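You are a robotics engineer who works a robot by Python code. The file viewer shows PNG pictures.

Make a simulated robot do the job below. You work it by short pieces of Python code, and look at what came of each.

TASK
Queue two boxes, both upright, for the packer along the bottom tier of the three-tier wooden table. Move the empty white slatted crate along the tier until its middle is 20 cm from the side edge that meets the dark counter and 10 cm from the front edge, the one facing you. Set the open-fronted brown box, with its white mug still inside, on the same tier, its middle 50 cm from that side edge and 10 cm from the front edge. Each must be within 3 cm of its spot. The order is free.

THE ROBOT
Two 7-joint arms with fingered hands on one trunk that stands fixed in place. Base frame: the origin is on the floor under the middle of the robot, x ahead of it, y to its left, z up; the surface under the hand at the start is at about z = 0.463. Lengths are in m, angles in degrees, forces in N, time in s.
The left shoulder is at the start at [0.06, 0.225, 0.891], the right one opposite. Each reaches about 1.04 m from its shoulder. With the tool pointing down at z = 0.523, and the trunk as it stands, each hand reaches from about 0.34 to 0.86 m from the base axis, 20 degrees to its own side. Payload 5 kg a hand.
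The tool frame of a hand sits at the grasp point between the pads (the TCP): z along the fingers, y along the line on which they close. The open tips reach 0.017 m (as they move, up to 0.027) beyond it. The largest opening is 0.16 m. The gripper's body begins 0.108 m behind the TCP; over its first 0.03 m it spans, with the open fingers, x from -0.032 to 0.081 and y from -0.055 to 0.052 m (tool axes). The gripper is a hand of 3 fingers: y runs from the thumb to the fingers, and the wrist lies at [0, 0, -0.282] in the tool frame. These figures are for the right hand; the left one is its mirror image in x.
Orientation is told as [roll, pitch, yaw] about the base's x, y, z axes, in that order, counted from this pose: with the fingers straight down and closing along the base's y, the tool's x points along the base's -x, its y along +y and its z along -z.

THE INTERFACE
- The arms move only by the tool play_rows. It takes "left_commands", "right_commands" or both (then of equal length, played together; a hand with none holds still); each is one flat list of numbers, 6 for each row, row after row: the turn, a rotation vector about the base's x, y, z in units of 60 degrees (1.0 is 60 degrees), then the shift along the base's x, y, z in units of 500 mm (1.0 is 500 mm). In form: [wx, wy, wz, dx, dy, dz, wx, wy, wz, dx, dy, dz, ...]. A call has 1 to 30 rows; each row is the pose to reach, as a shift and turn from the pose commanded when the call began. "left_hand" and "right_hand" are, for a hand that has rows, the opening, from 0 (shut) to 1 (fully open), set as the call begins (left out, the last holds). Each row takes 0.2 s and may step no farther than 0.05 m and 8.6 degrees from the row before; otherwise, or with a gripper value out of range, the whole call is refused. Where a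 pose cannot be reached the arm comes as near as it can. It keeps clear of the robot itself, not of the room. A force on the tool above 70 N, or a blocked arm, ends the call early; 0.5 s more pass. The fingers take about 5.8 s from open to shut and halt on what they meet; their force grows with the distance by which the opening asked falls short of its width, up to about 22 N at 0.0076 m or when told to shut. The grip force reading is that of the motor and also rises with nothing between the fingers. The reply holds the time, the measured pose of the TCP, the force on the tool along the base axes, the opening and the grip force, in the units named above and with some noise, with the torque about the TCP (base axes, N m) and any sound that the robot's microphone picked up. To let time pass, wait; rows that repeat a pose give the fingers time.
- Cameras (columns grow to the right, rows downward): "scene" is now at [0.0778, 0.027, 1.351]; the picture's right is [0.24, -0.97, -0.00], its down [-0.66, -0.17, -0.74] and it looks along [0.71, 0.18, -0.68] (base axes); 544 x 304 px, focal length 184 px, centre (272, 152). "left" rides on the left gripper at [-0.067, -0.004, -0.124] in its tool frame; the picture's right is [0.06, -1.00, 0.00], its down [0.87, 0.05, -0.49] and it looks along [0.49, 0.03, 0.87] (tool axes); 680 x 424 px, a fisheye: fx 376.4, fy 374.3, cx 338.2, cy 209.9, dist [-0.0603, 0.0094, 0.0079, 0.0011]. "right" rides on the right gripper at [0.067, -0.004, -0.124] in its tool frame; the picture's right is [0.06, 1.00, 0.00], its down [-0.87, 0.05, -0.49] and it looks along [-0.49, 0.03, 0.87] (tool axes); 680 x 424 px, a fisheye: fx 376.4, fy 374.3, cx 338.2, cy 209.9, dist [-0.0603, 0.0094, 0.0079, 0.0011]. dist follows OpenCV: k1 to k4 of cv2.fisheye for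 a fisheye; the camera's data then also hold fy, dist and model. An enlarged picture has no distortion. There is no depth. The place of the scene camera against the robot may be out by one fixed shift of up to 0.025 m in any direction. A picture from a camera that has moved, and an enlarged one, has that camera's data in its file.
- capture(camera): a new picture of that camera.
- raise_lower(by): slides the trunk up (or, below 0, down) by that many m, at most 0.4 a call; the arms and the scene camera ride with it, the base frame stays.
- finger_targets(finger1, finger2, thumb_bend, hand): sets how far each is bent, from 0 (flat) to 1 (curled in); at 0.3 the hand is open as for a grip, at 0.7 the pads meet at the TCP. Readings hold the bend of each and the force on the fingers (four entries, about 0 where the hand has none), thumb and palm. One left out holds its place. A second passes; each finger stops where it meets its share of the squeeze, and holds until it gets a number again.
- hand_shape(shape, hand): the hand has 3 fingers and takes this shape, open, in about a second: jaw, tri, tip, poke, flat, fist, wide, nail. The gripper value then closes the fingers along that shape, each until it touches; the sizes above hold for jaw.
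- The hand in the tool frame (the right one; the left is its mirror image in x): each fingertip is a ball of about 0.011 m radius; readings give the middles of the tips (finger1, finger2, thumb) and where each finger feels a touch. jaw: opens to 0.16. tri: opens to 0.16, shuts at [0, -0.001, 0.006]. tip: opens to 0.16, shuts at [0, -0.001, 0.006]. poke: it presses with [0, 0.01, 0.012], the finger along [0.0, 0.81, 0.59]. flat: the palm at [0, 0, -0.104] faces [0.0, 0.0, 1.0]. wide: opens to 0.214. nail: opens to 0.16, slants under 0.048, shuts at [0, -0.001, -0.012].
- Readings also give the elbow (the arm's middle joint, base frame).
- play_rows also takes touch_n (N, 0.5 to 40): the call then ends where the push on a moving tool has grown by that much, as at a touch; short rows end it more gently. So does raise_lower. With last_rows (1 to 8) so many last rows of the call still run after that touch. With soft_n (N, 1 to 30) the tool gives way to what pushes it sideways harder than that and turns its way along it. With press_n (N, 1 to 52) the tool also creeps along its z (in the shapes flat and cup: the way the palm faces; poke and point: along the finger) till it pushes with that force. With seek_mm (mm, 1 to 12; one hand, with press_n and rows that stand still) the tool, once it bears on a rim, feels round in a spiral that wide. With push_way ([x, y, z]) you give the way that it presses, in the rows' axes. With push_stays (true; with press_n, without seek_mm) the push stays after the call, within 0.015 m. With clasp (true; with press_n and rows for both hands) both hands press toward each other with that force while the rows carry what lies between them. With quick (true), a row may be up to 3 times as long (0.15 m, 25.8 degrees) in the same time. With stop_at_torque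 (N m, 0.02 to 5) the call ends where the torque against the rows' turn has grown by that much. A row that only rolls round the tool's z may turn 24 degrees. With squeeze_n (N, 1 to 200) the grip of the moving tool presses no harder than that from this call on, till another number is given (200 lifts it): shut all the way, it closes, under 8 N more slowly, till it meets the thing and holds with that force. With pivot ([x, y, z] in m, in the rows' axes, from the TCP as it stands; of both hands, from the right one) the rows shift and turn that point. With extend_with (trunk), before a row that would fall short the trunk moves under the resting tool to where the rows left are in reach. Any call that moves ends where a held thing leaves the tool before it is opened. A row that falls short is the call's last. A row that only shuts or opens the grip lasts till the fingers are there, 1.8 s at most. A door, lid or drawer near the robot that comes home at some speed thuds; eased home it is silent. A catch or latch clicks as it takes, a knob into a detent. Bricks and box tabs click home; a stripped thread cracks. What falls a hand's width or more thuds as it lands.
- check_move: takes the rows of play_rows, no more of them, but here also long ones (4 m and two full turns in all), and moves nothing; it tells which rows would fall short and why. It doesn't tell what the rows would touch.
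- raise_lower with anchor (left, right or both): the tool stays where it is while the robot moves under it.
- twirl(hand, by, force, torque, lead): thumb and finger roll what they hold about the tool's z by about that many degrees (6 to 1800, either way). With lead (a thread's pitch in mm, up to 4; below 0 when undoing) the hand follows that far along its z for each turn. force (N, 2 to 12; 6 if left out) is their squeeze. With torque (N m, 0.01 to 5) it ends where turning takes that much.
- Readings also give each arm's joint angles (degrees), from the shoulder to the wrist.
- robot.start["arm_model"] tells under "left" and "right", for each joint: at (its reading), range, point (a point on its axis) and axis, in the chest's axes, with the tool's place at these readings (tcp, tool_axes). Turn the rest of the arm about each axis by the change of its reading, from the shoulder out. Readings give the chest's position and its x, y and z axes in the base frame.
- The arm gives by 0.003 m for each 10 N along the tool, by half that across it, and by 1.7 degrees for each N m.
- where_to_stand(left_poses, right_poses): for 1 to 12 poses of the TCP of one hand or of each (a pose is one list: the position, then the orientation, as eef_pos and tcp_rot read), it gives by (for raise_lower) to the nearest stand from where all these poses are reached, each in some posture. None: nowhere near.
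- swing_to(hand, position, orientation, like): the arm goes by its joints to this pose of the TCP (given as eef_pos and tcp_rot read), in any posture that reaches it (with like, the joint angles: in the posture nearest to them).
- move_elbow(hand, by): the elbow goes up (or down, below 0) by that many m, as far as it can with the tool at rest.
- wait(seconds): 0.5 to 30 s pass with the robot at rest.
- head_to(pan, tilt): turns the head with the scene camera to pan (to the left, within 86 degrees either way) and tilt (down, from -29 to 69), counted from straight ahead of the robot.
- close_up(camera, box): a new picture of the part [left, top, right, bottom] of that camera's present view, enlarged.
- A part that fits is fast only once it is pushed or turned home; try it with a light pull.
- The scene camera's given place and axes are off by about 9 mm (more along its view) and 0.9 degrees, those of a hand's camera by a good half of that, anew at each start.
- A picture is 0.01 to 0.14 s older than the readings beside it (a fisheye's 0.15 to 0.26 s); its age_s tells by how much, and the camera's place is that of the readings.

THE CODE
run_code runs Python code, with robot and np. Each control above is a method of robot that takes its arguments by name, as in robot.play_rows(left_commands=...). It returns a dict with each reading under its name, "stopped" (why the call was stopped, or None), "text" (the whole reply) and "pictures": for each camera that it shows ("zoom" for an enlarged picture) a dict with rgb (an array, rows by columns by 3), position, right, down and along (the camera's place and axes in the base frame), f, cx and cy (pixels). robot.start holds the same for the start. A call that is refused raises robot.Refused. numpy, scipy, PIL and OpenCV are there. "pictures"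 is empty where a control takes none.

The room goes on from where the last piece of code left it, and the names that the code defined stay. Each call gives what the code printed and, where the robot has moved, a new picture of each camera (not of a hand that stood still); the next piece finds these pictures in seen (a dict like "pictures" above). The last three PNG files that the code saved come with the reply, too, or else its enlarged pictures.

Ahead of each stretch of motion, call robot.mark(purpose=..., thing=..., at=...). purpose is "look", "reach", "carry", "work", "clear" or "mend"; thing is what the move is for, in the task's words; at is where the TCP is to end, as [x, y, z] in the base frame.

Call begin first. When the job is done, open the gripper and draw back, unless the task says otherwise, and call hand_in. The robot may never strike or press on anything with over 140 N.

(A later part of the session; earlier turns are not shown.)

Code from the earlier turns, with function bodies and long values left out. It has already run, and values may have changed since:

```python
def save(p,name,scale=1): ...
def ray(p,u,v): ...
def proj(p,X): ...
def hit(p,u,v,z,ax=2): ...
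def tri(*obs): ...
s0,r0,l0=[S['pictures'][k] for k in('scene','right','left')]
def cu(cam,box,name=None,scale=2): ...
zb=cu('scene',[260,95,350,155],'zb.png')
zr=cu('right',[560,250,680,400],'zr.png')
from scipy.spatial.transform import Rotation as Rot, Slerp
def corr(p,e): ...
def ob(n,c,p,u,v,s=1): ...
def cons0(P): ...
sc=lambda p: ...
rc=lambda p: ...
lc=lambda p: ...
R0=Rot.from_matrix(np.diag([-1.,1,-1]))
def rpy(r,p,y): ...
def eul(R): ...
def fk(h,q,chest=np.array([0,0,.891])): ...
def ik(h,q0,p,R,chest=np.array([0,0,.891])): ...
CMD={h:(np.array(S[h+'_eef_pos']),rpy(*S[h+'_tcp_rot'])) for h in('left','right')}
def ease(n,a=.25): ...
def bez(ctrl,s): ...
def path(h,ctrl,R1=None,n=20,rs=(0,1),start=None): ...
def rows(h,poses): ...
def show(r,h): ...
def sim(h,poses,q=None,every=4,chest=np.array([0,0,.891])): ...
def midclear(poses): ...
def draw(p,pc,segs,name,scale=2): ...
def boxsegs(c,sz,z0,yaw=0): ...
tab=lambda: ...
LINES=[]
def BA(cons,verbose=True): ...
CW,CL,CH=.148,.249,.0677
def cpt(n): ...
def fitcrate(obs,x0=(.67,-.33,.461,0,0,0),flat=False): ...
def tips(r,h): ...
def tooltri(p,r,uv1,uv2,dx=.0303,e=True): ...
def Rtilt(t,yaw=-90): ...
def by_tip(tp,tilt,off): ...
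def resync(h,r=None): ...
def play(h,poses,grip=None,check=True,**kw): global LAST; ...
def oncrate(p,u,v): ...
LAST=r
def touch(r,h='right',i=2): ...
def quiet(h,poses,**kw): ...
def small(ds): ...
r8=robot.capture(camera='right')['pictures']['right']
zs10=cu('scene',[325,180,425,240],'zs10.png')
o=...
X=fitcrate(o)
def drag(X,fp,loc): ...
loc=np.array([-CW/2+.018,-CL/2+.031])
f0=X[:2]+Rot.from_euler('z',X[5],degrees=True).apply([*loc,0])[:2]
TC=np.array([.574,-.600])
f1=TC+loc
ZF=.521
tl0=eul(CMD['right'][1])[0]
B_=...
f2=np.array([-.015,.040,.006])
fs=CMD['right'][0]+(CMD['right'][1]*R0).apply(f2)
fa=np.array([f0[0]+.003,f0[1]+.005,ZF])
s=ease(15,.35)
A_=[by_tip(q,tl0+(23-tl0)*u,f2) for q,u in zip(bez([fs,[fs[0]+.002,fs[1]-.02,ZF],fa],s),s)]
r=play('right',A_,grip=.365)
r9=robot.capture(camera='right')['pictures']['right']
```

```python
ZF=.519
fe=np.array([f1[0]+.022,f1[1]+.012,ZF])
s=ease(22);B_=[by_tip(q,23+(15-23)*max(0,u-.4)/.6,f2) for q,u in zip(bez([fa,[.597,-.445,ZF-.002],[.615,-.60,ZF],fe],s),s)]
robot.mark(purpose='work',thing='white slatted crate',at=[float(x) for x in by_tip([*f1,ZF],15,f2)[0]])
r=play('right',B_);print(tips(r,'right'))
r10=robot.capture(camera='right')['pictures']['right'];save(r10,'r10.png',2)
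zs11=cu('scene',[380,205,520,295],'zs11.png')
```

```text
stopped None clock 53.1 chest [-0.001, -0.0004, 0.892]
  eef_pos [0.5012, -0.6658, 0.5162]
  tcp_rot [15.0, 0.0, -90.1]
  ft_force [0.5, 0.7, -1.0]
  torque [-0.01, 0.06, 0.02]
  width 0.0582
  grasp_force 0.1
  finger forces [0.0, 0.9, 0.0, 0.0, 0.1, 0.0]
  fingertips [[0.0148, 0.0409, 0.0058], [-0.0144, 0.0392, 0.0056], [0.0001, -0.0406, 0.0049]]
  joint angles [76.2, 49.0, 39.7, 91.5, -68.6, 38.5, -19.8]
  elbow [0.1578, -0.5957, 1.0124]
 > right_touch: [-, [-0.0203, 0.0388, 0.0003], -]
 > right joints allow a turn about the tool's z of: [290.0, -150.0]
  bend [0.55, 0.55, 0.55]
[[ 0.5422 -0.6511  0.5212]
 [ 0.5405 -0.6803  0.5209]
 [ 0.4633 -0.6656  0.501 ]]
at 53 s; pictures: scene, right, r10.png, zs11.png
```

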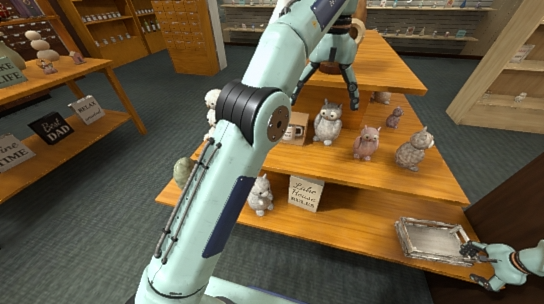

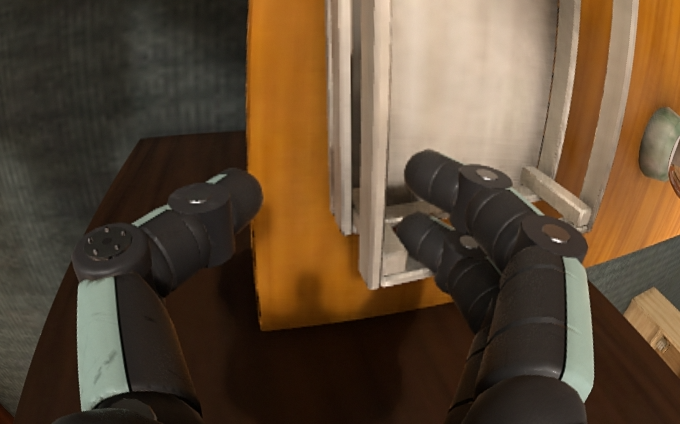

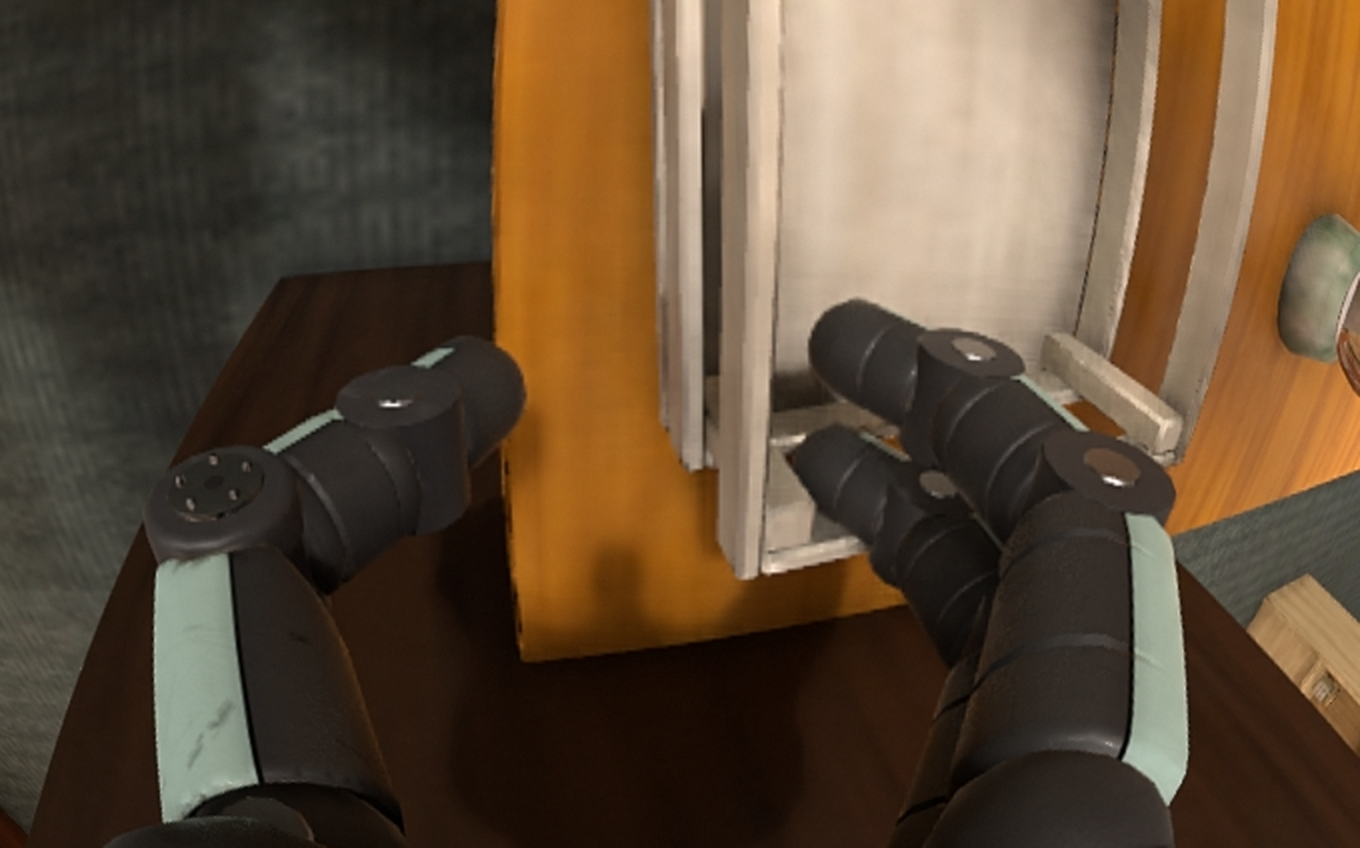

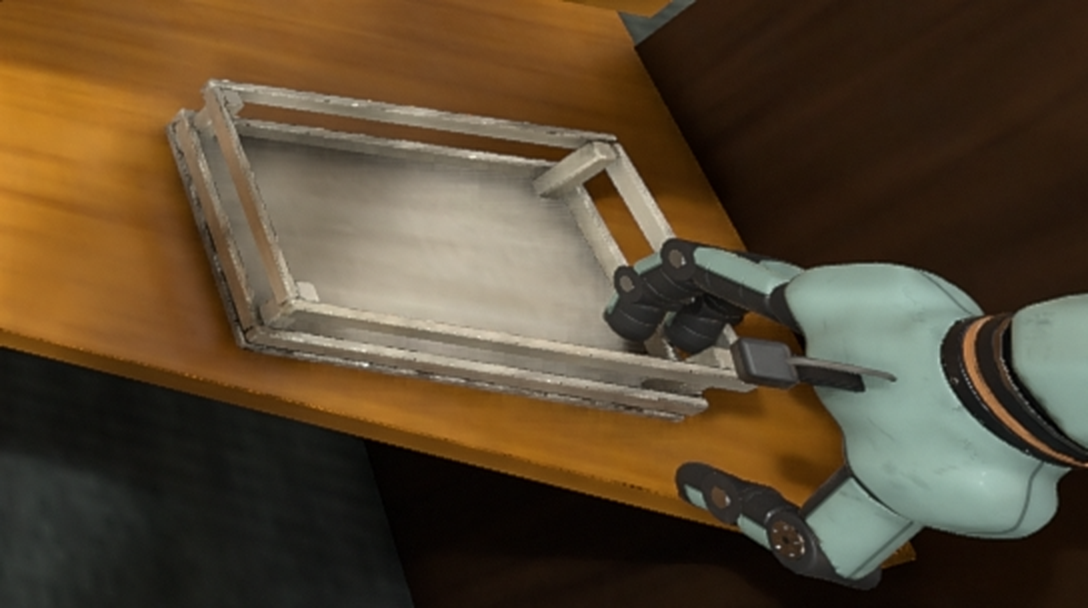

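```python
ob('A','right',r10,524,662,2)
LINES.append(('A','B','right',r10,503/2,20/2))
E,P=BA(cons0)
o=[(n,rc(r10),u/2,v/2) for n,u,v in(('FRt',738,577),('BRt',1185,462),('FRb',660,423))]+[(n,sc(zs11),u/2,v/2) for n,u,v in(('FLb',238,347),('FLt',293,302),('BLt',211,80),('BRt',616,136),('FRb',682,422),('BLb',165,128))]
X=fitcrate(o);X=fitcrate(o,flat=True)
print('side edge',hit(rc(r10),1300/2,490/2,P['A'][2]),hit(rc(r10),850/2,618/2,P['A'][2]),hit(rc(r10),524/2,662/2,P['A'][2]))
print('from front, side',X[:2]-P['A'][:2])
ft=tips(r,'right')[1];loc=Rot.from_euler('z',-X[5],degrees=True).apply(ft-X[:3])[:2];print(loc)
for d in([-.015,-.012],[-.02,-.014],[-.018,-.018]):
    c,a=drag(X,np.linspace(ft[:2],ft[:2]+d,20),loc);print(d,c-P['A'][:2],a)
```

```text
cost 11.571837891225885
[ 0.027  -0.2162  0.3524] [-0.0001  0.0069  0.0193]
[ 0.0988 -0.114  -0.0271] [ 0.0026  0.0008 -0.0092]
[ 0.3883 -0.9126  0.2891] [-0.003  -0.0061 -0.0007]
A [ 0.4702 -0.7971  0.4621] [0.0019 0.0027 0.0031]
B [0.478  0.7964 0.4621] [0.0044 0.0078 0.0033]
C [ 0.5923 -0.5509  0.7656] [0.0016 0.0019 0.0028]
D [0.5956 0.5255 0.7656] [0.0037 0.0068 0.0029]
bBRt [0.8598 0.0474 0.8821] [0.0037 0.0036 0.0028]
bFRb [0.7602 0.0499 0.7654] [0.0028 0.0034 0.0028]
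bFRt [0.7603 0.05   0.882 ] [0.0029 0.0034 0.0028]
cFLb [ 0.6248 -0.1135  0.4622] [0.0023 0.0026 0.0033]
cFLt [ 0.6257 -0.1138  0.5303] [0.0023 0.0025 0.0032]
cFRb [ 0.6229 -0.3627  0.4622] [0.0017 0.0017 0.0032]
cFRt [ 0.6238 -0.3635  0.5304] [0.0017 0.0017 0.0032]
sign [ 0.612  -0.0634  0.4621] [0.0025 0.0028 0.0033]
[]
crate [ 0.5776 -0.5697  0.4656 -0.3326  0.7867  4.1132] res [0.5 0.9 0.3 1.  1.5 1.4 0.8 0.4 1.3]
crate [ 0.5801 -0.572   0.4618 -0.0124  0.0044  4.3463] res [1.2 2.6 1.3 1.4 2.4 0.2 1.1 1.5 2.2]
side edge [ 0.9884 -0.7999  0.4621] [ 0.597  -0.7994  0.4621] [ 0.4692 -0.7966  0.4621]
from front, side [0.1099 0.2251]
[-0.0477 -0.105 ]
[-0.015, -0.012] [0.1007 0.2108] 1.276214012066261
[-0.02, -0.014] [0.0978 0.2079] 0.08344344511751588
[-0.018, -0.018] [0.098  0.2047] 1.100760436188452
at 53 s; pictures: none, as the robot has not moved
```

```python
p=CMD['right'][0]+[-.016,-.022,0]
robot.mark(purpose='work',thing='white slatted crate',at=[float(x) for x in p])
r=quiet('right',path('right',[p],n=4))
end=[.43,-.61,.66]
robot.mark(purpose='clear',thing='white slatted crate',at=end)
r=play('right',path('right',[p+[.018,.025,.02],p+[.005,.03,.11],end],n=11))
r11=robot.capture(camera='right')['pictures']['right'];save(r11,'r11.png',2)
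zs12=cu('scene',[380,205,520,295],'zs12.png')
```

```text
54.3 None [0.4843, -0.6873, 0.5164] [15.0, -0.1, -90.1] [0.3, 0.4, 0.9] [0.0, 0.9, 0.1, 0.0, 0.1, 0.0] [0.0001, -0.0406, 0.0049] [ 0.4464 -0.6872  0.5012] None
stopped None clock 56.9 chest [0.0003, -0.0006, 0.8914]
  eef_pos [0.4305, -0.6084, 0.6626]
  tcp_rot [15.1, -0.1, -90.2]
  ft_force [0.5, -0.1, -0.7]
  torque [0.0, -0.02, 0.06]
  width 0.0583
  grasp_force 0.1
  finger forces [0.0, 0.1, 0.1, 0.0, 0.0, 0.0]
  fingertips [[0.0148, 0.0409, 0.0058], [-0.0144, 0.0392, 0.0056], [0.0001, -0.0406, 0.0049]]
  joint angles [91.2, 26.4, 53.5, 112.0, -56.6, 39.1, -22.6]
  elbow [0.0864, -0.5358, 1.151]
 > right joints allow a turn about the tool's z of: [350.0, -150.0]
  bend [0.55, 0.55, 0.55]
at 57 s; pictures: scene, right, r11.png, zs12.png
```

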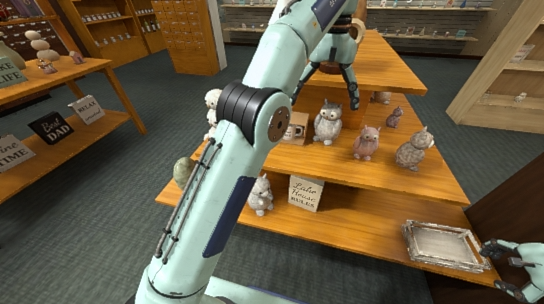

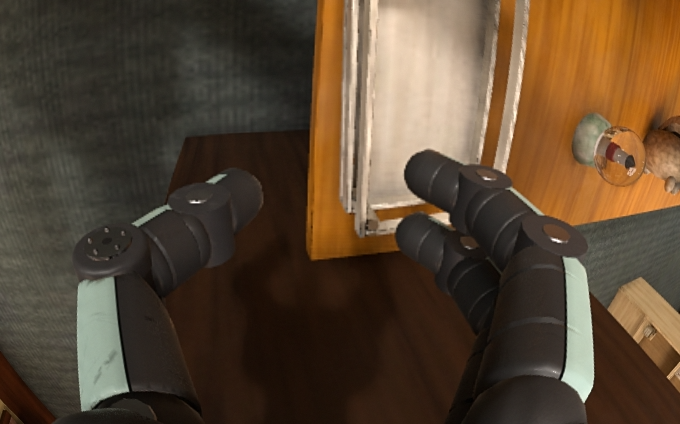

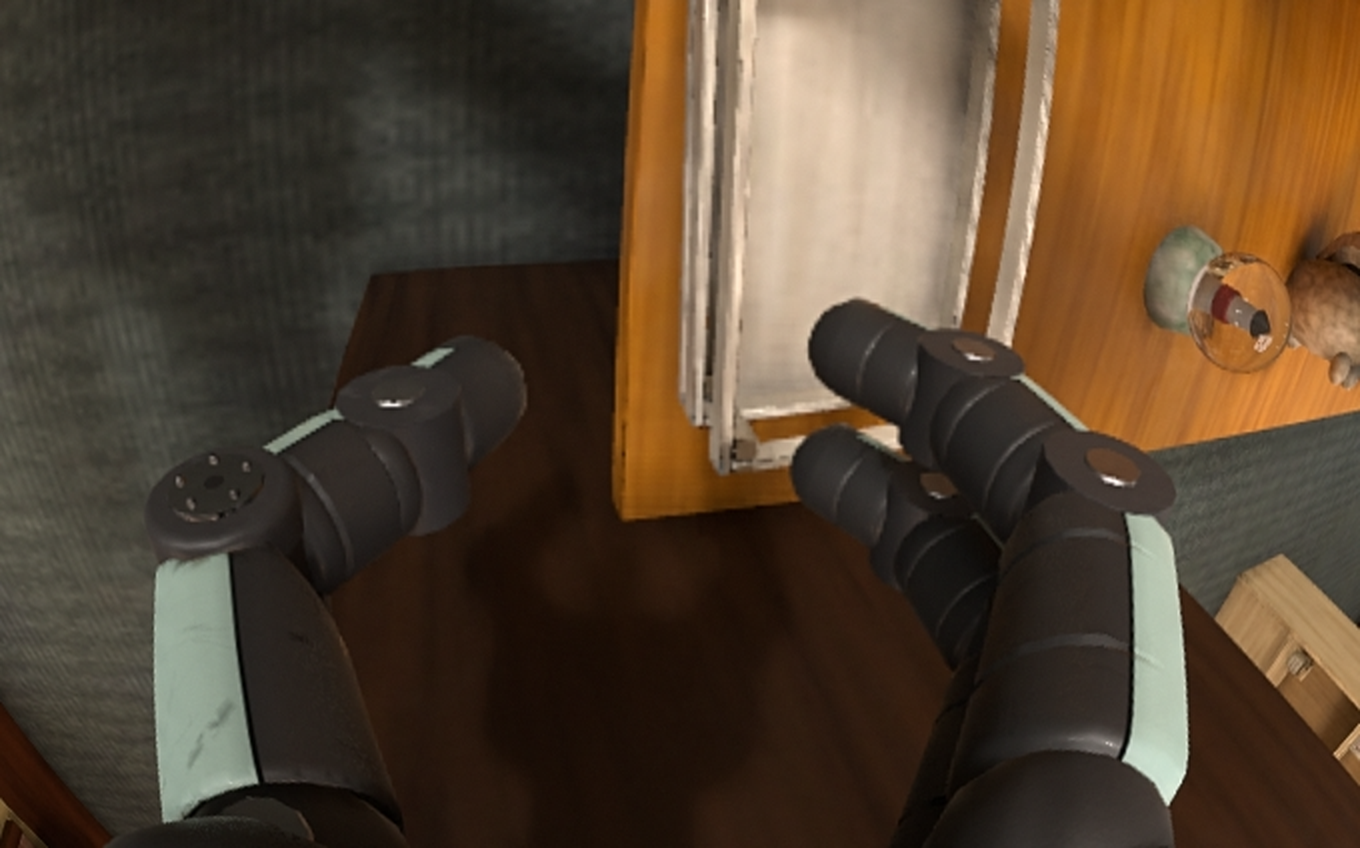

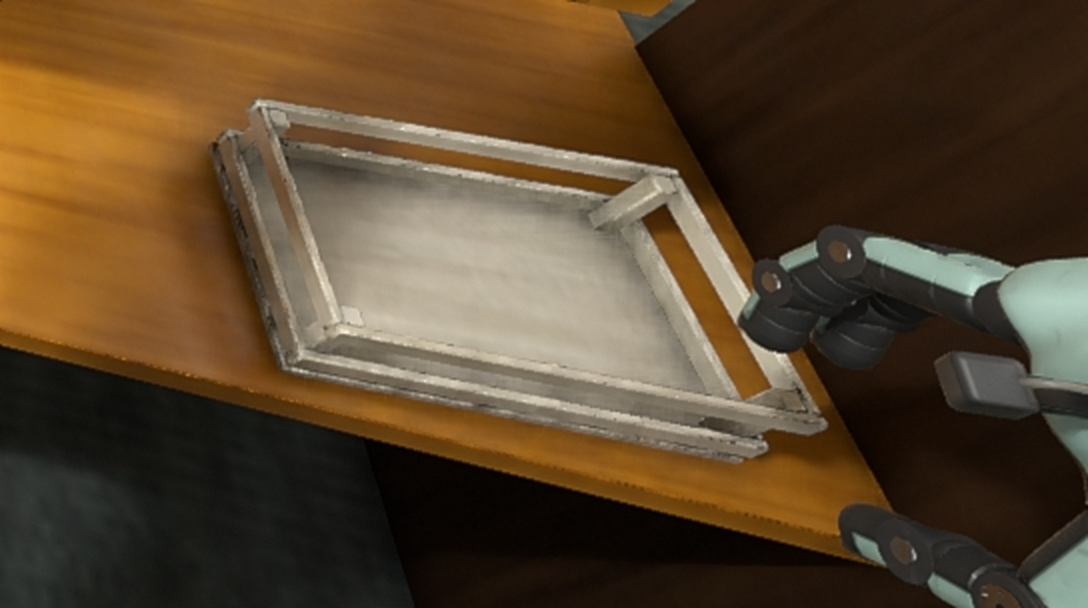

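```python
o=[(n,rc(r11),u/2,v/2) for n,u,v in(('FRt',721,474),('FRb',678,397))]+[(n,sc(zs12),u/2,v/2) for n,u,v in(('FLb',280,370),('FLt',337,327),('BLt',256,100),('BRt',678,170),('FRb',740,464),('FRt',828,425),('BLb',209,149))]
X=fitcrate(o,flat=True);print('crate from front, side',X[:2]-P['A'][:2],hit(rc(r11),623/2,521/2,P['A'][2]))
zm=P['C'][2]
print('pedestal',hit(sc(zb),600/2,293/2,zm),hit(sc(zb),1080/2,356/2,zm))
print('box FL',hit(rc(zr),988/2,346/2,zm),'BL',hit(rc(zr),1180/2,820/2,P['bBRt'][2]))
print('owl ears',tri((sc(zb),757/2,35/2),(rc(zr),884/2,1090/2)),tri((sc(zb),923/2,78/2),(rc(zr),712/2,1043/2)),'foot',tri((sc(zb),665/2,440/2),(rc(zr),425/2,440/2)))
CMD['left']=(np.array(LAST['left_eef_pos']),rpy(*LAST['left_tcp_rot']))
for tilt in(30,35,42):
    Rb=rpy(0,-tilt,-1.5);zb_=(Rb*R0).apply([0,0,1]);GB=np.array([.787,.1185,.866]);print('--- box',tilt)
    pa=path('left',[[.64,.118,1.04],GB-.13*zb_],Rb,n=12)
    pb=path('left',[GB],n=5,start=pa[-1]);pc=path('left',[[.45,.116,.92],[.42,-.1,.9],[.45,-.297,.7],[.547,-.297,.564]],rpy(0,-tilt,0),n=30,start=pb[-1])
    sim('left',pa+pb+pc,every=6)
    print(robot.check_move(left_commands=rows('left',pa+pb[-1:]+pc[1::2]))['text'])
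```

```text
crate [ 0.5665 -0.595   0.4616 -0.0031  0.0066  2.2984] res [0.5 3.8 0.1 2.1 0.4 2.  1.9 2.  2.4]
crate from front, side [0.0963 0.2021] [ 0.4684 -0.795   0.4621]
pedestal [0.9556 0.0341 0.7656] [ 0.955  -0.211   0.7656]
box FL [0.7647 0.1872 0.7656] BL [0.8654 0.1856 0.8821]
owl ears (array([ 0.8657, -0.0145,  0.9629]), [0.0003, 0.0003]) (array([ 0.8413, -0.082 ,  0.9634]), [0.0003, 0.0003]) foot (array([ 0.8185, -0.008 ,  0.7757]), [0.0017, 0.0017])
--- box 30
0 [0.619 0.012 1.066] [-38.  48. -21.  30. -60. 144.  55.] el [0.32 0.13 1.18] wr [0.62 0.01 1.35] 0.0
6 [0.665 0.1   1.023] [-36.  28. -16.  69. -43.  88.  86.] el [0.25 0.23 1.25] wr [0.58 0.1  1.29] 0.0
12 [0.731 0.12  0.963] [-32.  28. -16.  81. -40.  58.  99.] el [0.26 0.24 1.24] wr [0.59 0.12 1.21] 0.0
18 [0.774 0.118 0.868] [-26.  37. -15.  82. -37.  46. 103.] el [0.31 0.22 1.21] wr [0.63 0.12 1.11] 0.0
24 [0.62  0.09  0.887] [-44.  20. -22. 110. -48.  42. 125.] el [0.19 0.25 1.27] wr [0.48 0.09 1.13] 0.0
30 [ 0.483 -0.038  0.861] [-65.  21. -19. 121. -58.  46. 155.] el [0.15 0.2  1.28] wr [ 0.34 -0.04  1.1 ] 0.0
36 [ 0.465 -0.196  0.753] [-71.  47. -17. 108. -54.  40. 172.] el [0.17 0.03 1.23] wr [ 0.32 -0.19  1.  ] 0.0
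42 [ 0.52  -0.291  0.607] [-69.  73. -19.  86. -46.  34. 172.] el [ 0.21 -0.09  1.09] wr [ 0.38 -0.29  0.85] 0.0
46 [ 0.547 -0.297  0.564] [-65.  79. -19.  79. -46.  33. 172.] el [ 0.24 -0.1   1.05] wr [ 0.41 -0.3   0.81] 0.0
every row is in reach
left fingertips at the last pose, as now bent (base frame): [[0.562, -0.205, 0.567], [0.536, -0.205, 0.552], [0.549, -0.388, 0.561]]
--- box 35
0 [0.619 0.012 1.066] [-38.  48. -21.  30. -60. 143.  55.] el [0.32 0.13 1.18] wr [0.61 0.01 1.35] 0.0
6 [0.661 0.1   1.022] [-37.  25. -16.  75. -43.  82.  91.] el [0.23 0.24 1.26] wr [0.56 0.1  1.28] 0.0
12 [0.722 0.12  0.958] [-34.  25. -17.  90. -43.  48. 108.] el [0.23 0.25 1.25] wr [0.56 0.12 1.19] 0.0
18 [0.774 0.118 0.868] [-28.  35. -17.  88. -40.  37. 112.] el [0.29 0.22 1.22] wr [0.61 0.12 1.1 ] 0.0
24 [0.62  0.09  0.887] [-49.  19. -27. 114. -54.  35. 135.] el [0.18 0.25 1.28] wr [0.46 0.09 1.12] 0.0
30 [ 0.483 -0.038  0.861] [-70.  21. -24. 125. -66.  43. 166.] el [0.13 0.2  1.29] wr [ 0.32 -0.04  1.09] 0.0
36 [ 0.465 -0.196  0.753] [-85.  51. -32. 111. -44.  31. 172.] el [ 0.11 -0.01  1.22] wr [ 0.3  -0.19  0.98] 0.0
42 [ 0.52  -0.291  0.607] [-78.  77. -30.  88. -35.  27. 172.] el [ 0.16 -0.12  1.08] wr [ 0.36 -0.29  0.84] 0.0
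46 [ 0.547 -0.297  0.564] [-74.  83. -30.  82. -34.  26. 172.] el [ 0.19 -0.13  1.04] wr [ 0.39 -0.3   0.79] 0.0
every row is in reach
left fingertips at the last pose, as now bent (base frame): [[0.562, -0.205, 0.568], [0.537, -0.205, 0.551], [0.549, -0.388, 0.561]]
--- box 42
0 [0.619 0.012 1.066] [-39.  48. -21.  31. -60. 142.  56.] el [0.32 0.13 1.18] wr [0.61 0.01 1.35] 0.0
6 [0.657 0.1   1.019] [-39.  22. -16.  82. -44.  73.  97.] el [0.21 0.25 1.26] wr [0.54 0.1  1.27] 0.0
12 [0.712 0.12  0.95 ] [-39.  21. -21. 100. -52.  35. 125.] el [0.21 0.25 1.26] wr [0.52 0.13 1.16] 0.0
18 [0.774 0.118 0.868] [-32.  33. -22.  96. -49.  24. 129.] el [0.28 0.22 1.23] wr [0.59 0.12 1.08] 0.0
24 [0.62  0.09  0.887] [-60.  19. -39. 121. -68.  25. 156.] el [0.16 0.23 1.28] wr [0.43 0.09 1.1 ] 0.0
30 [ 0.483 -0.038  0.861] [-98.  31. -55. 130. -58.  26. 172.] el [0.06 0.13 1.28] wr [ 0.29 -0.03  1.07] 0.0
36 [ 0.465 -0.196  0.753] [-97.  59. -45. 114. -32.  21. 172.] el [ 0.04 -0.05  1.19] wr [ 0.28 -0.19  0.96] 0.0
42 [ 0.52  -0.291  0.607] [-88.  83. -40.  91. -22.  21. 172.] el [ 0.1  -0.15  1.04] wr [ 0.33 -0.29  0.82] 0.0
46 [ 0.547 -0.297  0.564] [-84.  89. -40.  84. -20.  20. 172.] el [ 0.13 -0.16  1.  ] wr [ 0.36 -0.3   0.77] 0.0
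every row is in reach
left fingertips at the last pose, as now bent (base frame): [[0.561, -0.205, 0.57], [0.539, -0.206, 0.55], [0.55, -0.388, 0.561]]
at 57 s; pictures: scene
```

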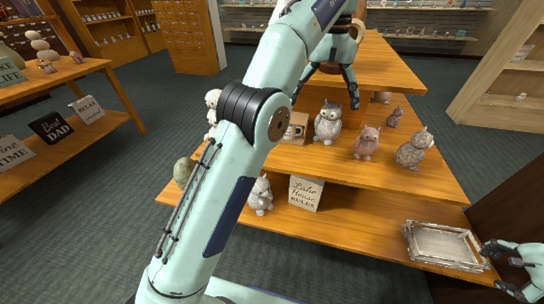

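```python
TILT=32
Rb=rpy(0,-TILT,-1.8);zb_=(Rb*R0).apply([0,0,1]);GB=np.array([.788,.1185,.866])
pa=path('left',[[.645,.115,1.06],GB-.14*zb_],Rb,n=11)
robot.mark(purpose='reach',thing='open-fronted brown box',at=[float(x) for x in GB])
r=play('left',pa)
l1=robot.capture(camera='left')['pictures']['left'];save(l1,'l1.png',2)
zs13=cu('scene',[225,70,375,165],'zs13.png')
```

```text
stopped None clock 59.6 chest [0.0002, -0.0006, 0.8914]
  eef_pos [0.7112, 0.1199, 0.985]
  tcp_rot [0.0, -32.0, -1.6]
  ft_force [-0.4, 0.1, -0.3]
  torque [0.0, 0.0, 0.01]
  width 0.1601
  grasp_force 0.0
  finger forces [0.1, 0.1, 0.0, 0.1, 0.0, 0.0]
  fingertips [[-0.0149, 0.0913, 0.0059], [0.0152, 0.0905, 0.0059], [0.0003, -0.0907, 0.0042]]
  joint angles [-34.5, 24.2, -16.9, 85.0, -41.6, 57.2, 101.2]
  elbow [0.2288, 0.2473, 1.2584]
 > left joints allow a turn about the tool's z of: [280.0, -170.0]
  bend [0.3, 0.3, 0.3]
at 60 s; pictures: scene, left, l1.png, zs13.png
```

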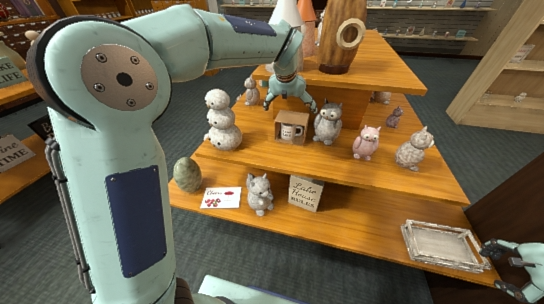

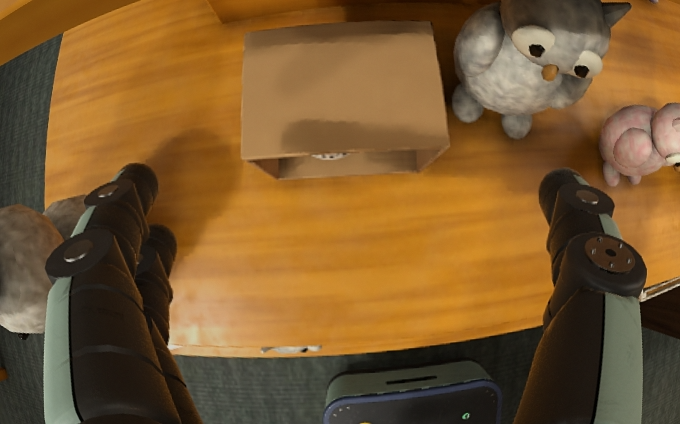

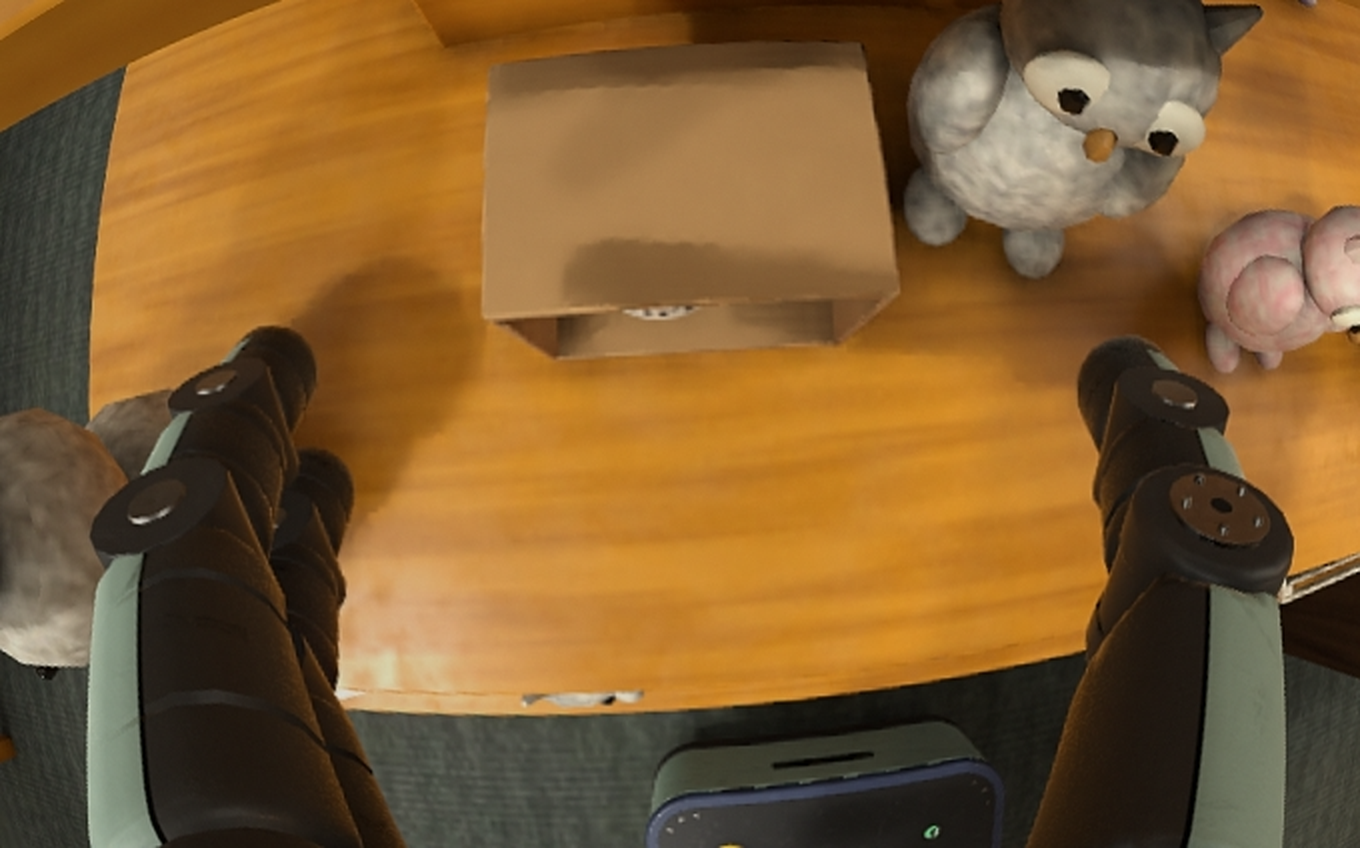

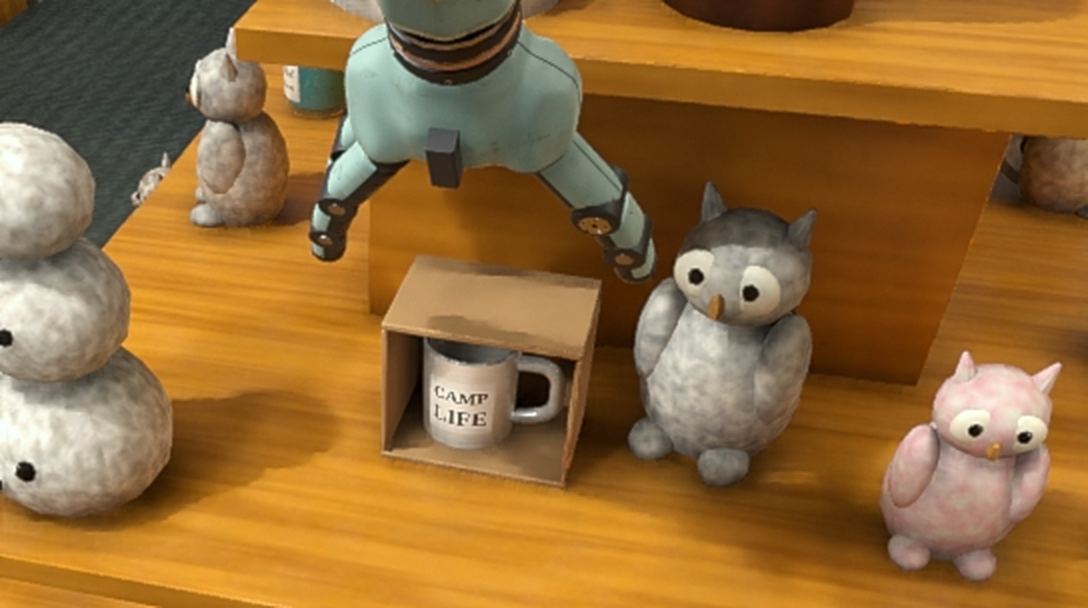

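```python
for n,u,v in(('bFRt',899,287),('bBRt',861,43),('bFRb',838,347),('bFLt',482,316),('bBLt',491,67),('bFLb',552,360)): ob(n,'left',l1,u,v,2)
for n,u,v in(('bFLt',382,322),('bBLt',418,256),('bFLb',382,455),('bFRt',584,357),('bBRt',602,281),('bFRb',565,488)): ob(n,'scene',zs13,u,v,2)
ob('bFLb','right',zr,988,346,2);ob('bBLt','right',zr,1180,820,2)
E,P=BA(cons0)
bc=np.mean([P[n] for n in('bFRt','bBRt','bFLt','bBLt')],0);w=P['bFLt']-P['bFRt']+P['bBLt']-P['bBRt'];dd=P['bBRt']-P['bFRt']+P['bBLt']-P['bFLt']
print('box top centre',bc,'w',np.linalg.norm(w)/2,'d',np.linalg.norm(dd)/2,'yaw',np.degrees(np.arctan2(-w[0],w[1])),np.degrees(np.arctan2(dd[1],dd[0])))
print('left-only',[hit(lc(l1),u/2,v/2,bc[2]) for u,v in((899,287),(482,316))])
# top tier's lower front edge: the same x,z from both cameras
o1,d1=ray(sc(zs13),300/2,66/2);o2,d2=ray(lc(l1),125/2,66/2)
t=np.linalg.solve(np.array([d1[[0,2]],-d2[[0,2]]]).T,(o2-o1)[[0,2]]);print('top tier lower edge',o1+t[0]*d1)
print('owl eye',tri((sc(zs13),696/2,276/2),(lc(l1),1073/2,101/2)),'wing mid',tri((sc(zs13),660/2,325/2),(lc(l1),958/2,82/2)))
print('wing edge',[hit(sc(zs13),635/2,345/2,x,0) for x in(.82,.85,.87)])
print('mug front',hit(sc(zs13),467/2,449/2,P['C'][2]+.003))
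print('snowman',tri((sc(zs13),65/2,425/2),(lc(l0),90/2,172/2)))
print('tips in left cam',[proj(lc(l1),t)*2 for t in tips(r,'left')],'in scene',[proj(sc(zs13),t)*2 for t in tips(r,'left')])
```

```text
cost 15.73727809663952
[ 0.0919 -0.1913  0.2536] [-0.0011  0.0083  0.0186]
[ 0.0227 -0.0709 -0.154 ] [ 0.0027  0.0005 -0.0103]
[ 0.4335 -0.8527  0.2263] [-0.0018 -0.0053  0.0011]
A [ 0.4706 -0.7972  0.4628] [0.0018 0.0026 0.0031]
B [0.4761 0.7937 0.4627] [0.0041 0.0067 0.0032]
C [ 0.5922 -0.5505  0.7662] [0.0014 0.0018 0.0027]
D [0.594  0.5215 0.7662] [0.0034 0.0059 0.0028]
bBLt [0.863  0.187  0.8827] [0.0033 0.0028 0.0031]
bBRt [0.8574 0.0474 0.8835] [0.0027 0.0023 0.0026]
bFLb [0.7637 0.1912 0.7656] [0.0026 0.0028 0.0032]
bFLt [0.7623 0.1905 0.8861] [0.0028 0.0029 0.0036]
bFRb [0.7581 0.0507 0.7661] [0.0022 0.0022 0.0027]
bFRt [0.7587 0.0503 0.8833] [0.0022 0.0022 0.0025]
cFLb [ 0.6241 -0.1133  0.4629] [0.0022 0.0021 0.0032]
cFLt [ 0.6248 -0.1136  0.5313] [0.0022 0.0021 0.0031]
cFRb [ 0.6228 -0.3625  0.463 ] [0.0016 0.0016 0.0031]
cFRt [ 0.6236 -0.3632  0.5314] [0.0016 0.0016 0.0031]
sign [ 0.6112 -0.0632  0.4628] [0.0024 0.0023 0.0032]
[('bFRt', 'l', 1.3), ('bFRb', 'l', 1.3)]
box top centre [0.8104 0.1188 0.8839] w 0.1399474313574061 d 0.09980176806819742 yaw -1.8940721455200755 -1.8390659516506855
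left-only [array([0.7597, 0.0496, 0.8839]), array([0.7628, 0.1911, 0.8839])]
top tier lower edge [0.7735 0.2455 1.0541]
owl eye (array([ 0.8143, -0.0144,  0.9212]), [0.0006, 0.0006]) wing mid (array([0.8546, 0.0004, 0.8556]), [0.0016, 0.0016])
wing edge [array([0.82  , 0.0175, 0.8569]), array([0.85  , 0.017 , 0.8375]), array([0.87  , 0.0167, 0.8246])]
mug front [0.783  0.1283 0.7692]
snowman (array([0.6916, 0.407 , 0.8039]), [0.0062, 0.0062])
tips in left cam [array([268.7771, 390.8464]), array([311.2161, 505.4268]), array([1114.5062,  405.2771])] in scene [array([338.4937, 205.2278]), array([328.3195, 248.5831]), array([631.8196, 265.244 ])]
at 60 s; pictures: none, as the robot has not moved
```

```python
zl3=cu('left',[0,0,150,90],'zl3.png',1.2)
zs14=cu('scene',[245,55,335,110],'zs14.png')
```

```text
at 60 s; pictures: zl3.png, zs14.png
```

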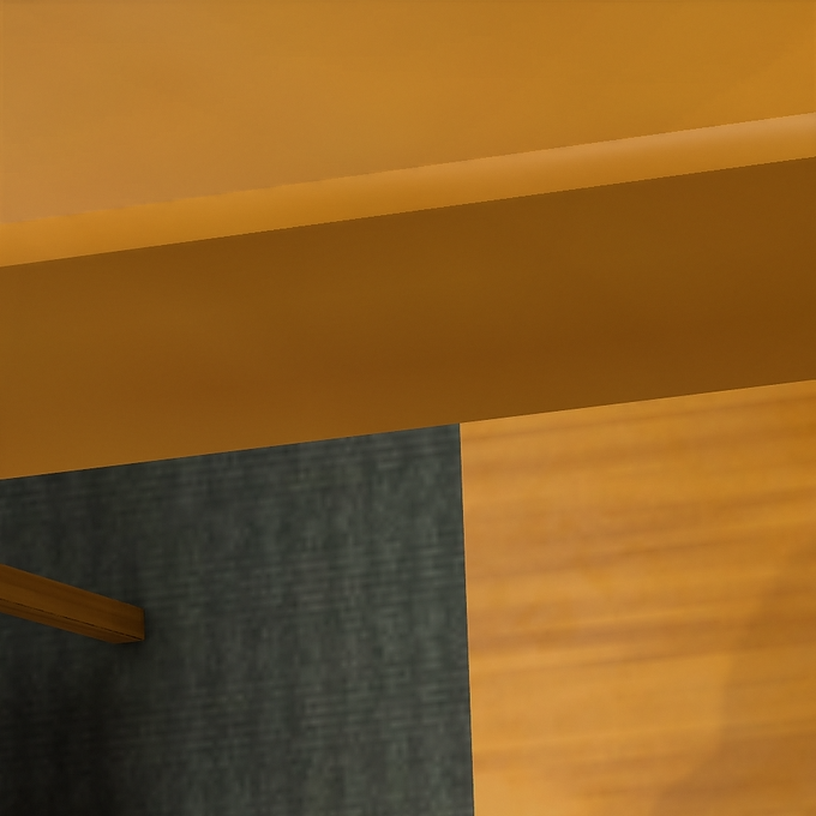

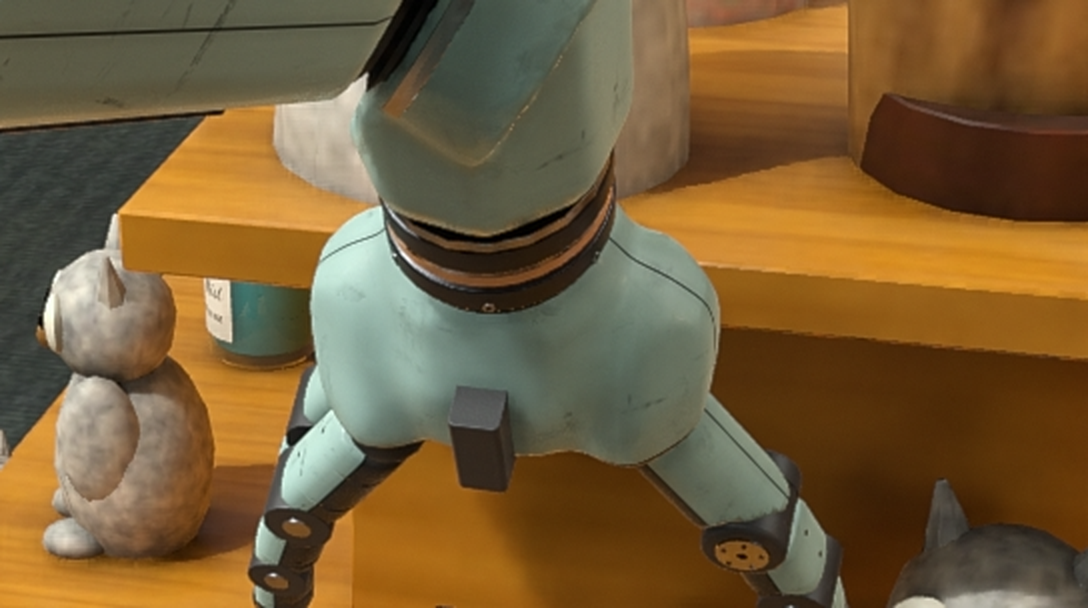

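```python
def xz(a,b):
    o1,d1=ray(*a);o2,d2=ray(*b);t=np.linalg.solve(np.array([d1[[0,2]],-d2[[0,2]]]).T,(o2-o1)[[0,2]]);return o1+t[0]*d1
lo=xz((sc(zs14),280/2,284/2),(lc(zl3),460/1.2,423/1.2));up=xz((sc(zs14),280/2,227/2),(lc(zl3),460/1.2,204/1.2));print(lo,up)
HP=np.array([[-.083,0,-.108],[-.083,0,-.14],[-.06,0,-.17],[-.04,0,-.2],[-.05,0,-.24],[-.05,0,-.3]])
def edgeclear(poses,x0,z0,z1,pts=HP):
    out=[]
    for p,R in poses:
        Q=p+(R*R0).apply(pts);out.append(round(float(np.hypot(np.maximum(x0-Q[:,0],0),np.maximum(np.maximum(z0-Q[:,2],Q[:,2]-z1),0)).min()),3))
    return out
TILT=38;Rb=rpy(0,-TILT,-1.85)
GB=np.array([bc[0]-.024,bc[1]+.0008,bc[2]-.019])
pb=path('left',[[.722,.1225,.91],GB+[0,.001,0]],Rb,n=9,rs=(0,.6))
print(GB,edgeclear(pb,lo[0],lo[2],up[2]))
pc=path('left',[[.45,.116,.92],[.42,-.1,.9],[.45,-.297,.7],[.547,-.297,.562]],rpy(0,-TILT,0),n=20,start=pb[-1])
print(robot.check_move(left_commands=rows('left',pb+pc))['text'])
```

```text
[0.7737 0.2283 1.0541] [0.7733 0.2276 1.074 ]
[0.7864 0.1196 0.8649] [0.062, 0.052, 0.044, 0.039, 0.033, 0.032, 0.03, 0.027, 0.029]
every row is in reach
left fingertips at the last pose, as now bent (base frame): [[0.562, -0.205, 0.567], [0.538, -0.205, 0.549], [0.549, -0.388, 0.559]]
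at 60 s; pictures: scene
```

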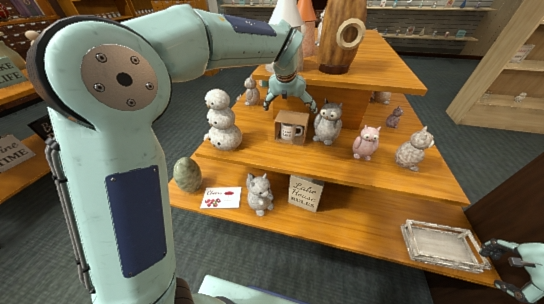

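```python
pb=path('left',[[.722,.1222,.91],GB],Rb,n=11,rs=(0,.6))
robot.mark(purpose='reach',thing='open-fronted brown box',at=[float(x) for x in GB])
r=play('left',pb);print(tips(r,'left'))
l2=robot.capture(camera='left')['pictures']['left']
draw(l2,lc(l2),boxsegs(bc,(.1,.14,.118),.766,-1.85),'l2.png')
zs15=cu('scene',[255,95,350,152],'zs15.png')
```

```text
stopped None clock 62.2 chest [0.0002, -0.0006, 0.8914]
  eef_pos [0.7844, 0.12, 0.8657]
  tcp_rot [-0.3, -37.9, -1.4]
  ft_force [-1.4, 0.0, 0.1]
  torque [-0.03, 0.01, 0.04]
  width 0.1601
  grasp_force 0.1
  finger forces [0.1, 0.9, 0.0, 0.0, 0.4, 0.0]
  fingertips [[-0.0149, 0.0913, 0.0059], [0.0152, 0.0905, 0.0059], [0.0003, -0.0907, 0.0042]]
  joint angles [-29.0, 35.3, -18.9, 88.9, -39.9, 31.4, 114.9]
  elbow [0.296, 0.2213, 1.2172]
 > left_touch: [-, [0.0112, 0.0715, -0.0302], [0.0045, -0.0692, -0.0277]]
 > left joints allow a turn about the tool's z of: [300.0, -140.0]
  bend [0.3, 0.3, 0.3]
[[0.8023 0.2109 0.8698]
 [0.7785 0.2106 0.8513]
 [0.7842 0.0293 0.8626]]
at 62 s; pictures: scene, left, l2.png, zs15.png
```

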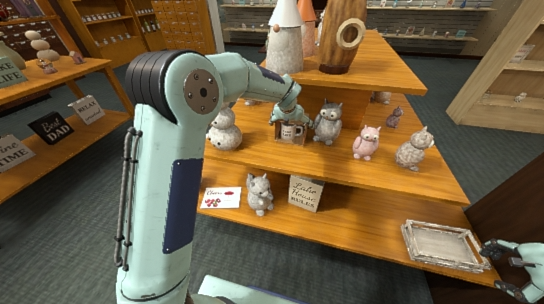

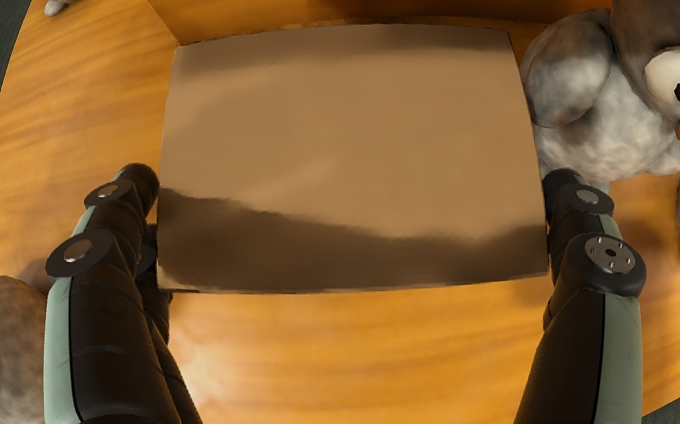

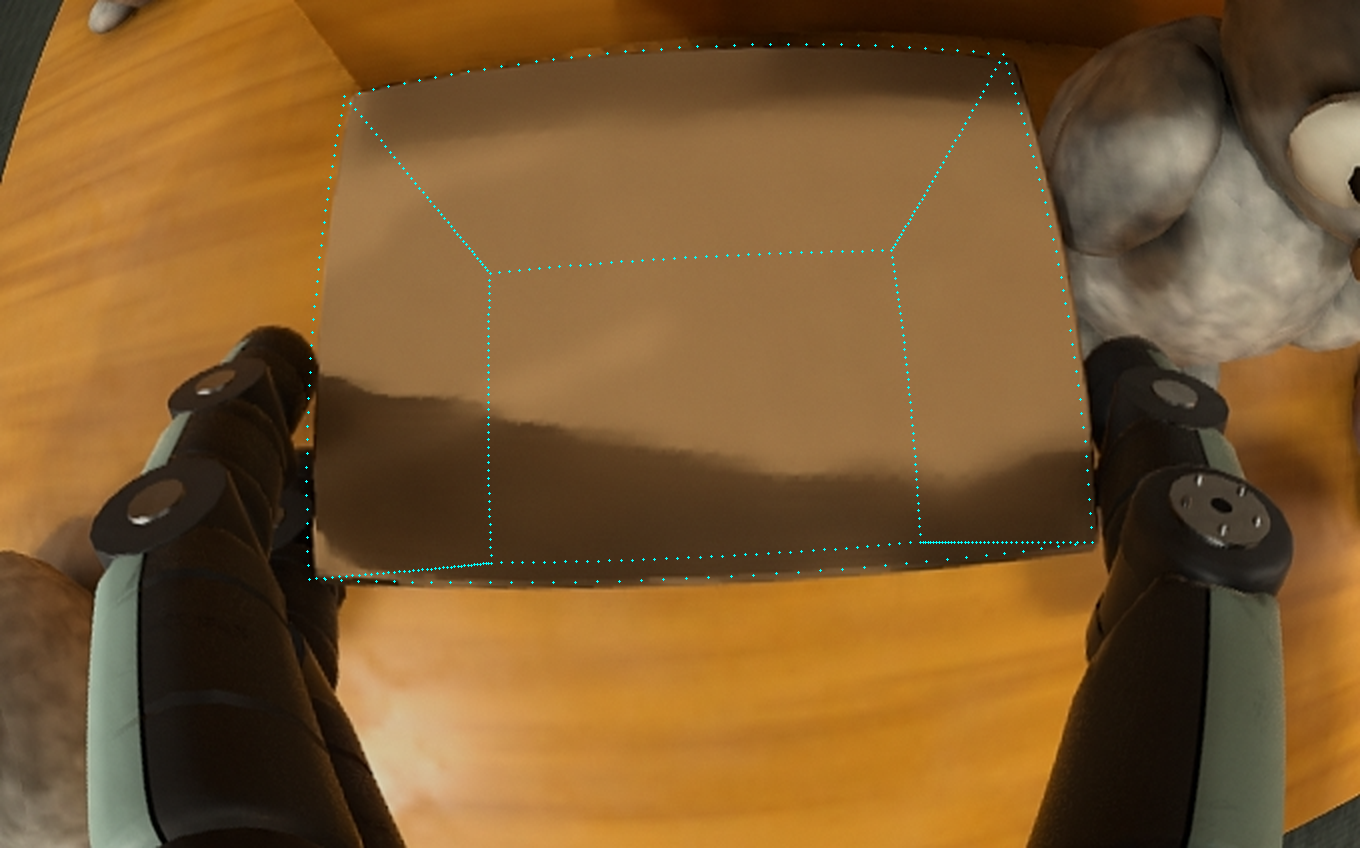

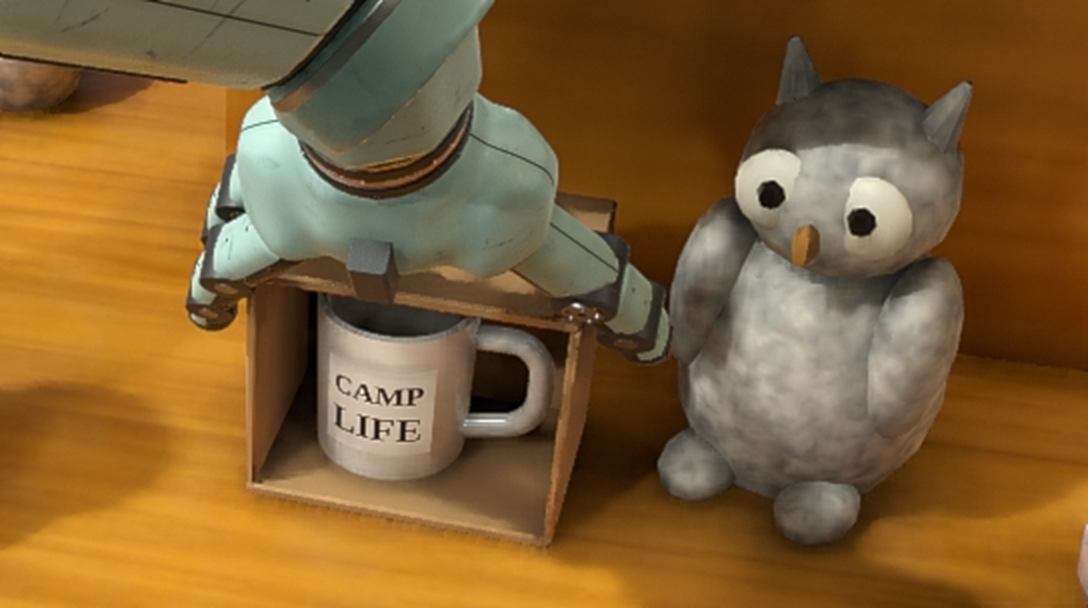

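```python
zb_=(Rb*R0).apply([0,0,1]);GB2=GB-.006*zb_
r=play('left',[(GB2,Rb)]*8,grip=0);print(tips(r,'left'))
l3=robot.capture(camera='left')['pictures']['left']
draw(l3,lc(l3),boxsegs(bc,(.1,.14,.118),.766,-1.85),'l3.png')
zs16=cu('scene',[255,95,350,152],'zs16.png')
```

```text
stopped None clock 64.1 chest [0.0003, -0.0006, 0.8914]
  eef_pos [0.7823, 0.1199, 0.8703]
  tcp_rot [0.0, -37.9, -1.5]
  ft_force [0.5, 0.0, 0.6]
  torque [0.09, 0.0, 0.05]
  width 0.1477
  grasp_force 21.6
  finger forces [11.3, 8.3, 0.1, 0.1, 19.9, 0.1]
  fingertips [[-0.015, 0.0766, 0.0076], [0.0154, 0.08, 0.0086], [0.0001, -0.0825, 0.0083]]
  joint angles [-29.5, 34.7, -19.1, 89.3, -40.1, 31.8, 114.9]
  elbow [0.293, 0.2223, 1.2247]
 > left_touch: [[-0.0154, 0.0681, 0.0072], [0.0119, 0.0686, -0.0226], [0.0019, -0.0679, -0.0208]]
 > left joints allow a turn about the tool's z of: [300.0, -140.0]
  bend [0.37, 0.35, 0.33]
[[0.8008 0.196  0.8735]
 [0.7775 0.2001 0.8541]
 [0.7852 0.0373 0.8637]]
at 64 s; pictures: scene, left, l3.png, zs16.png
```

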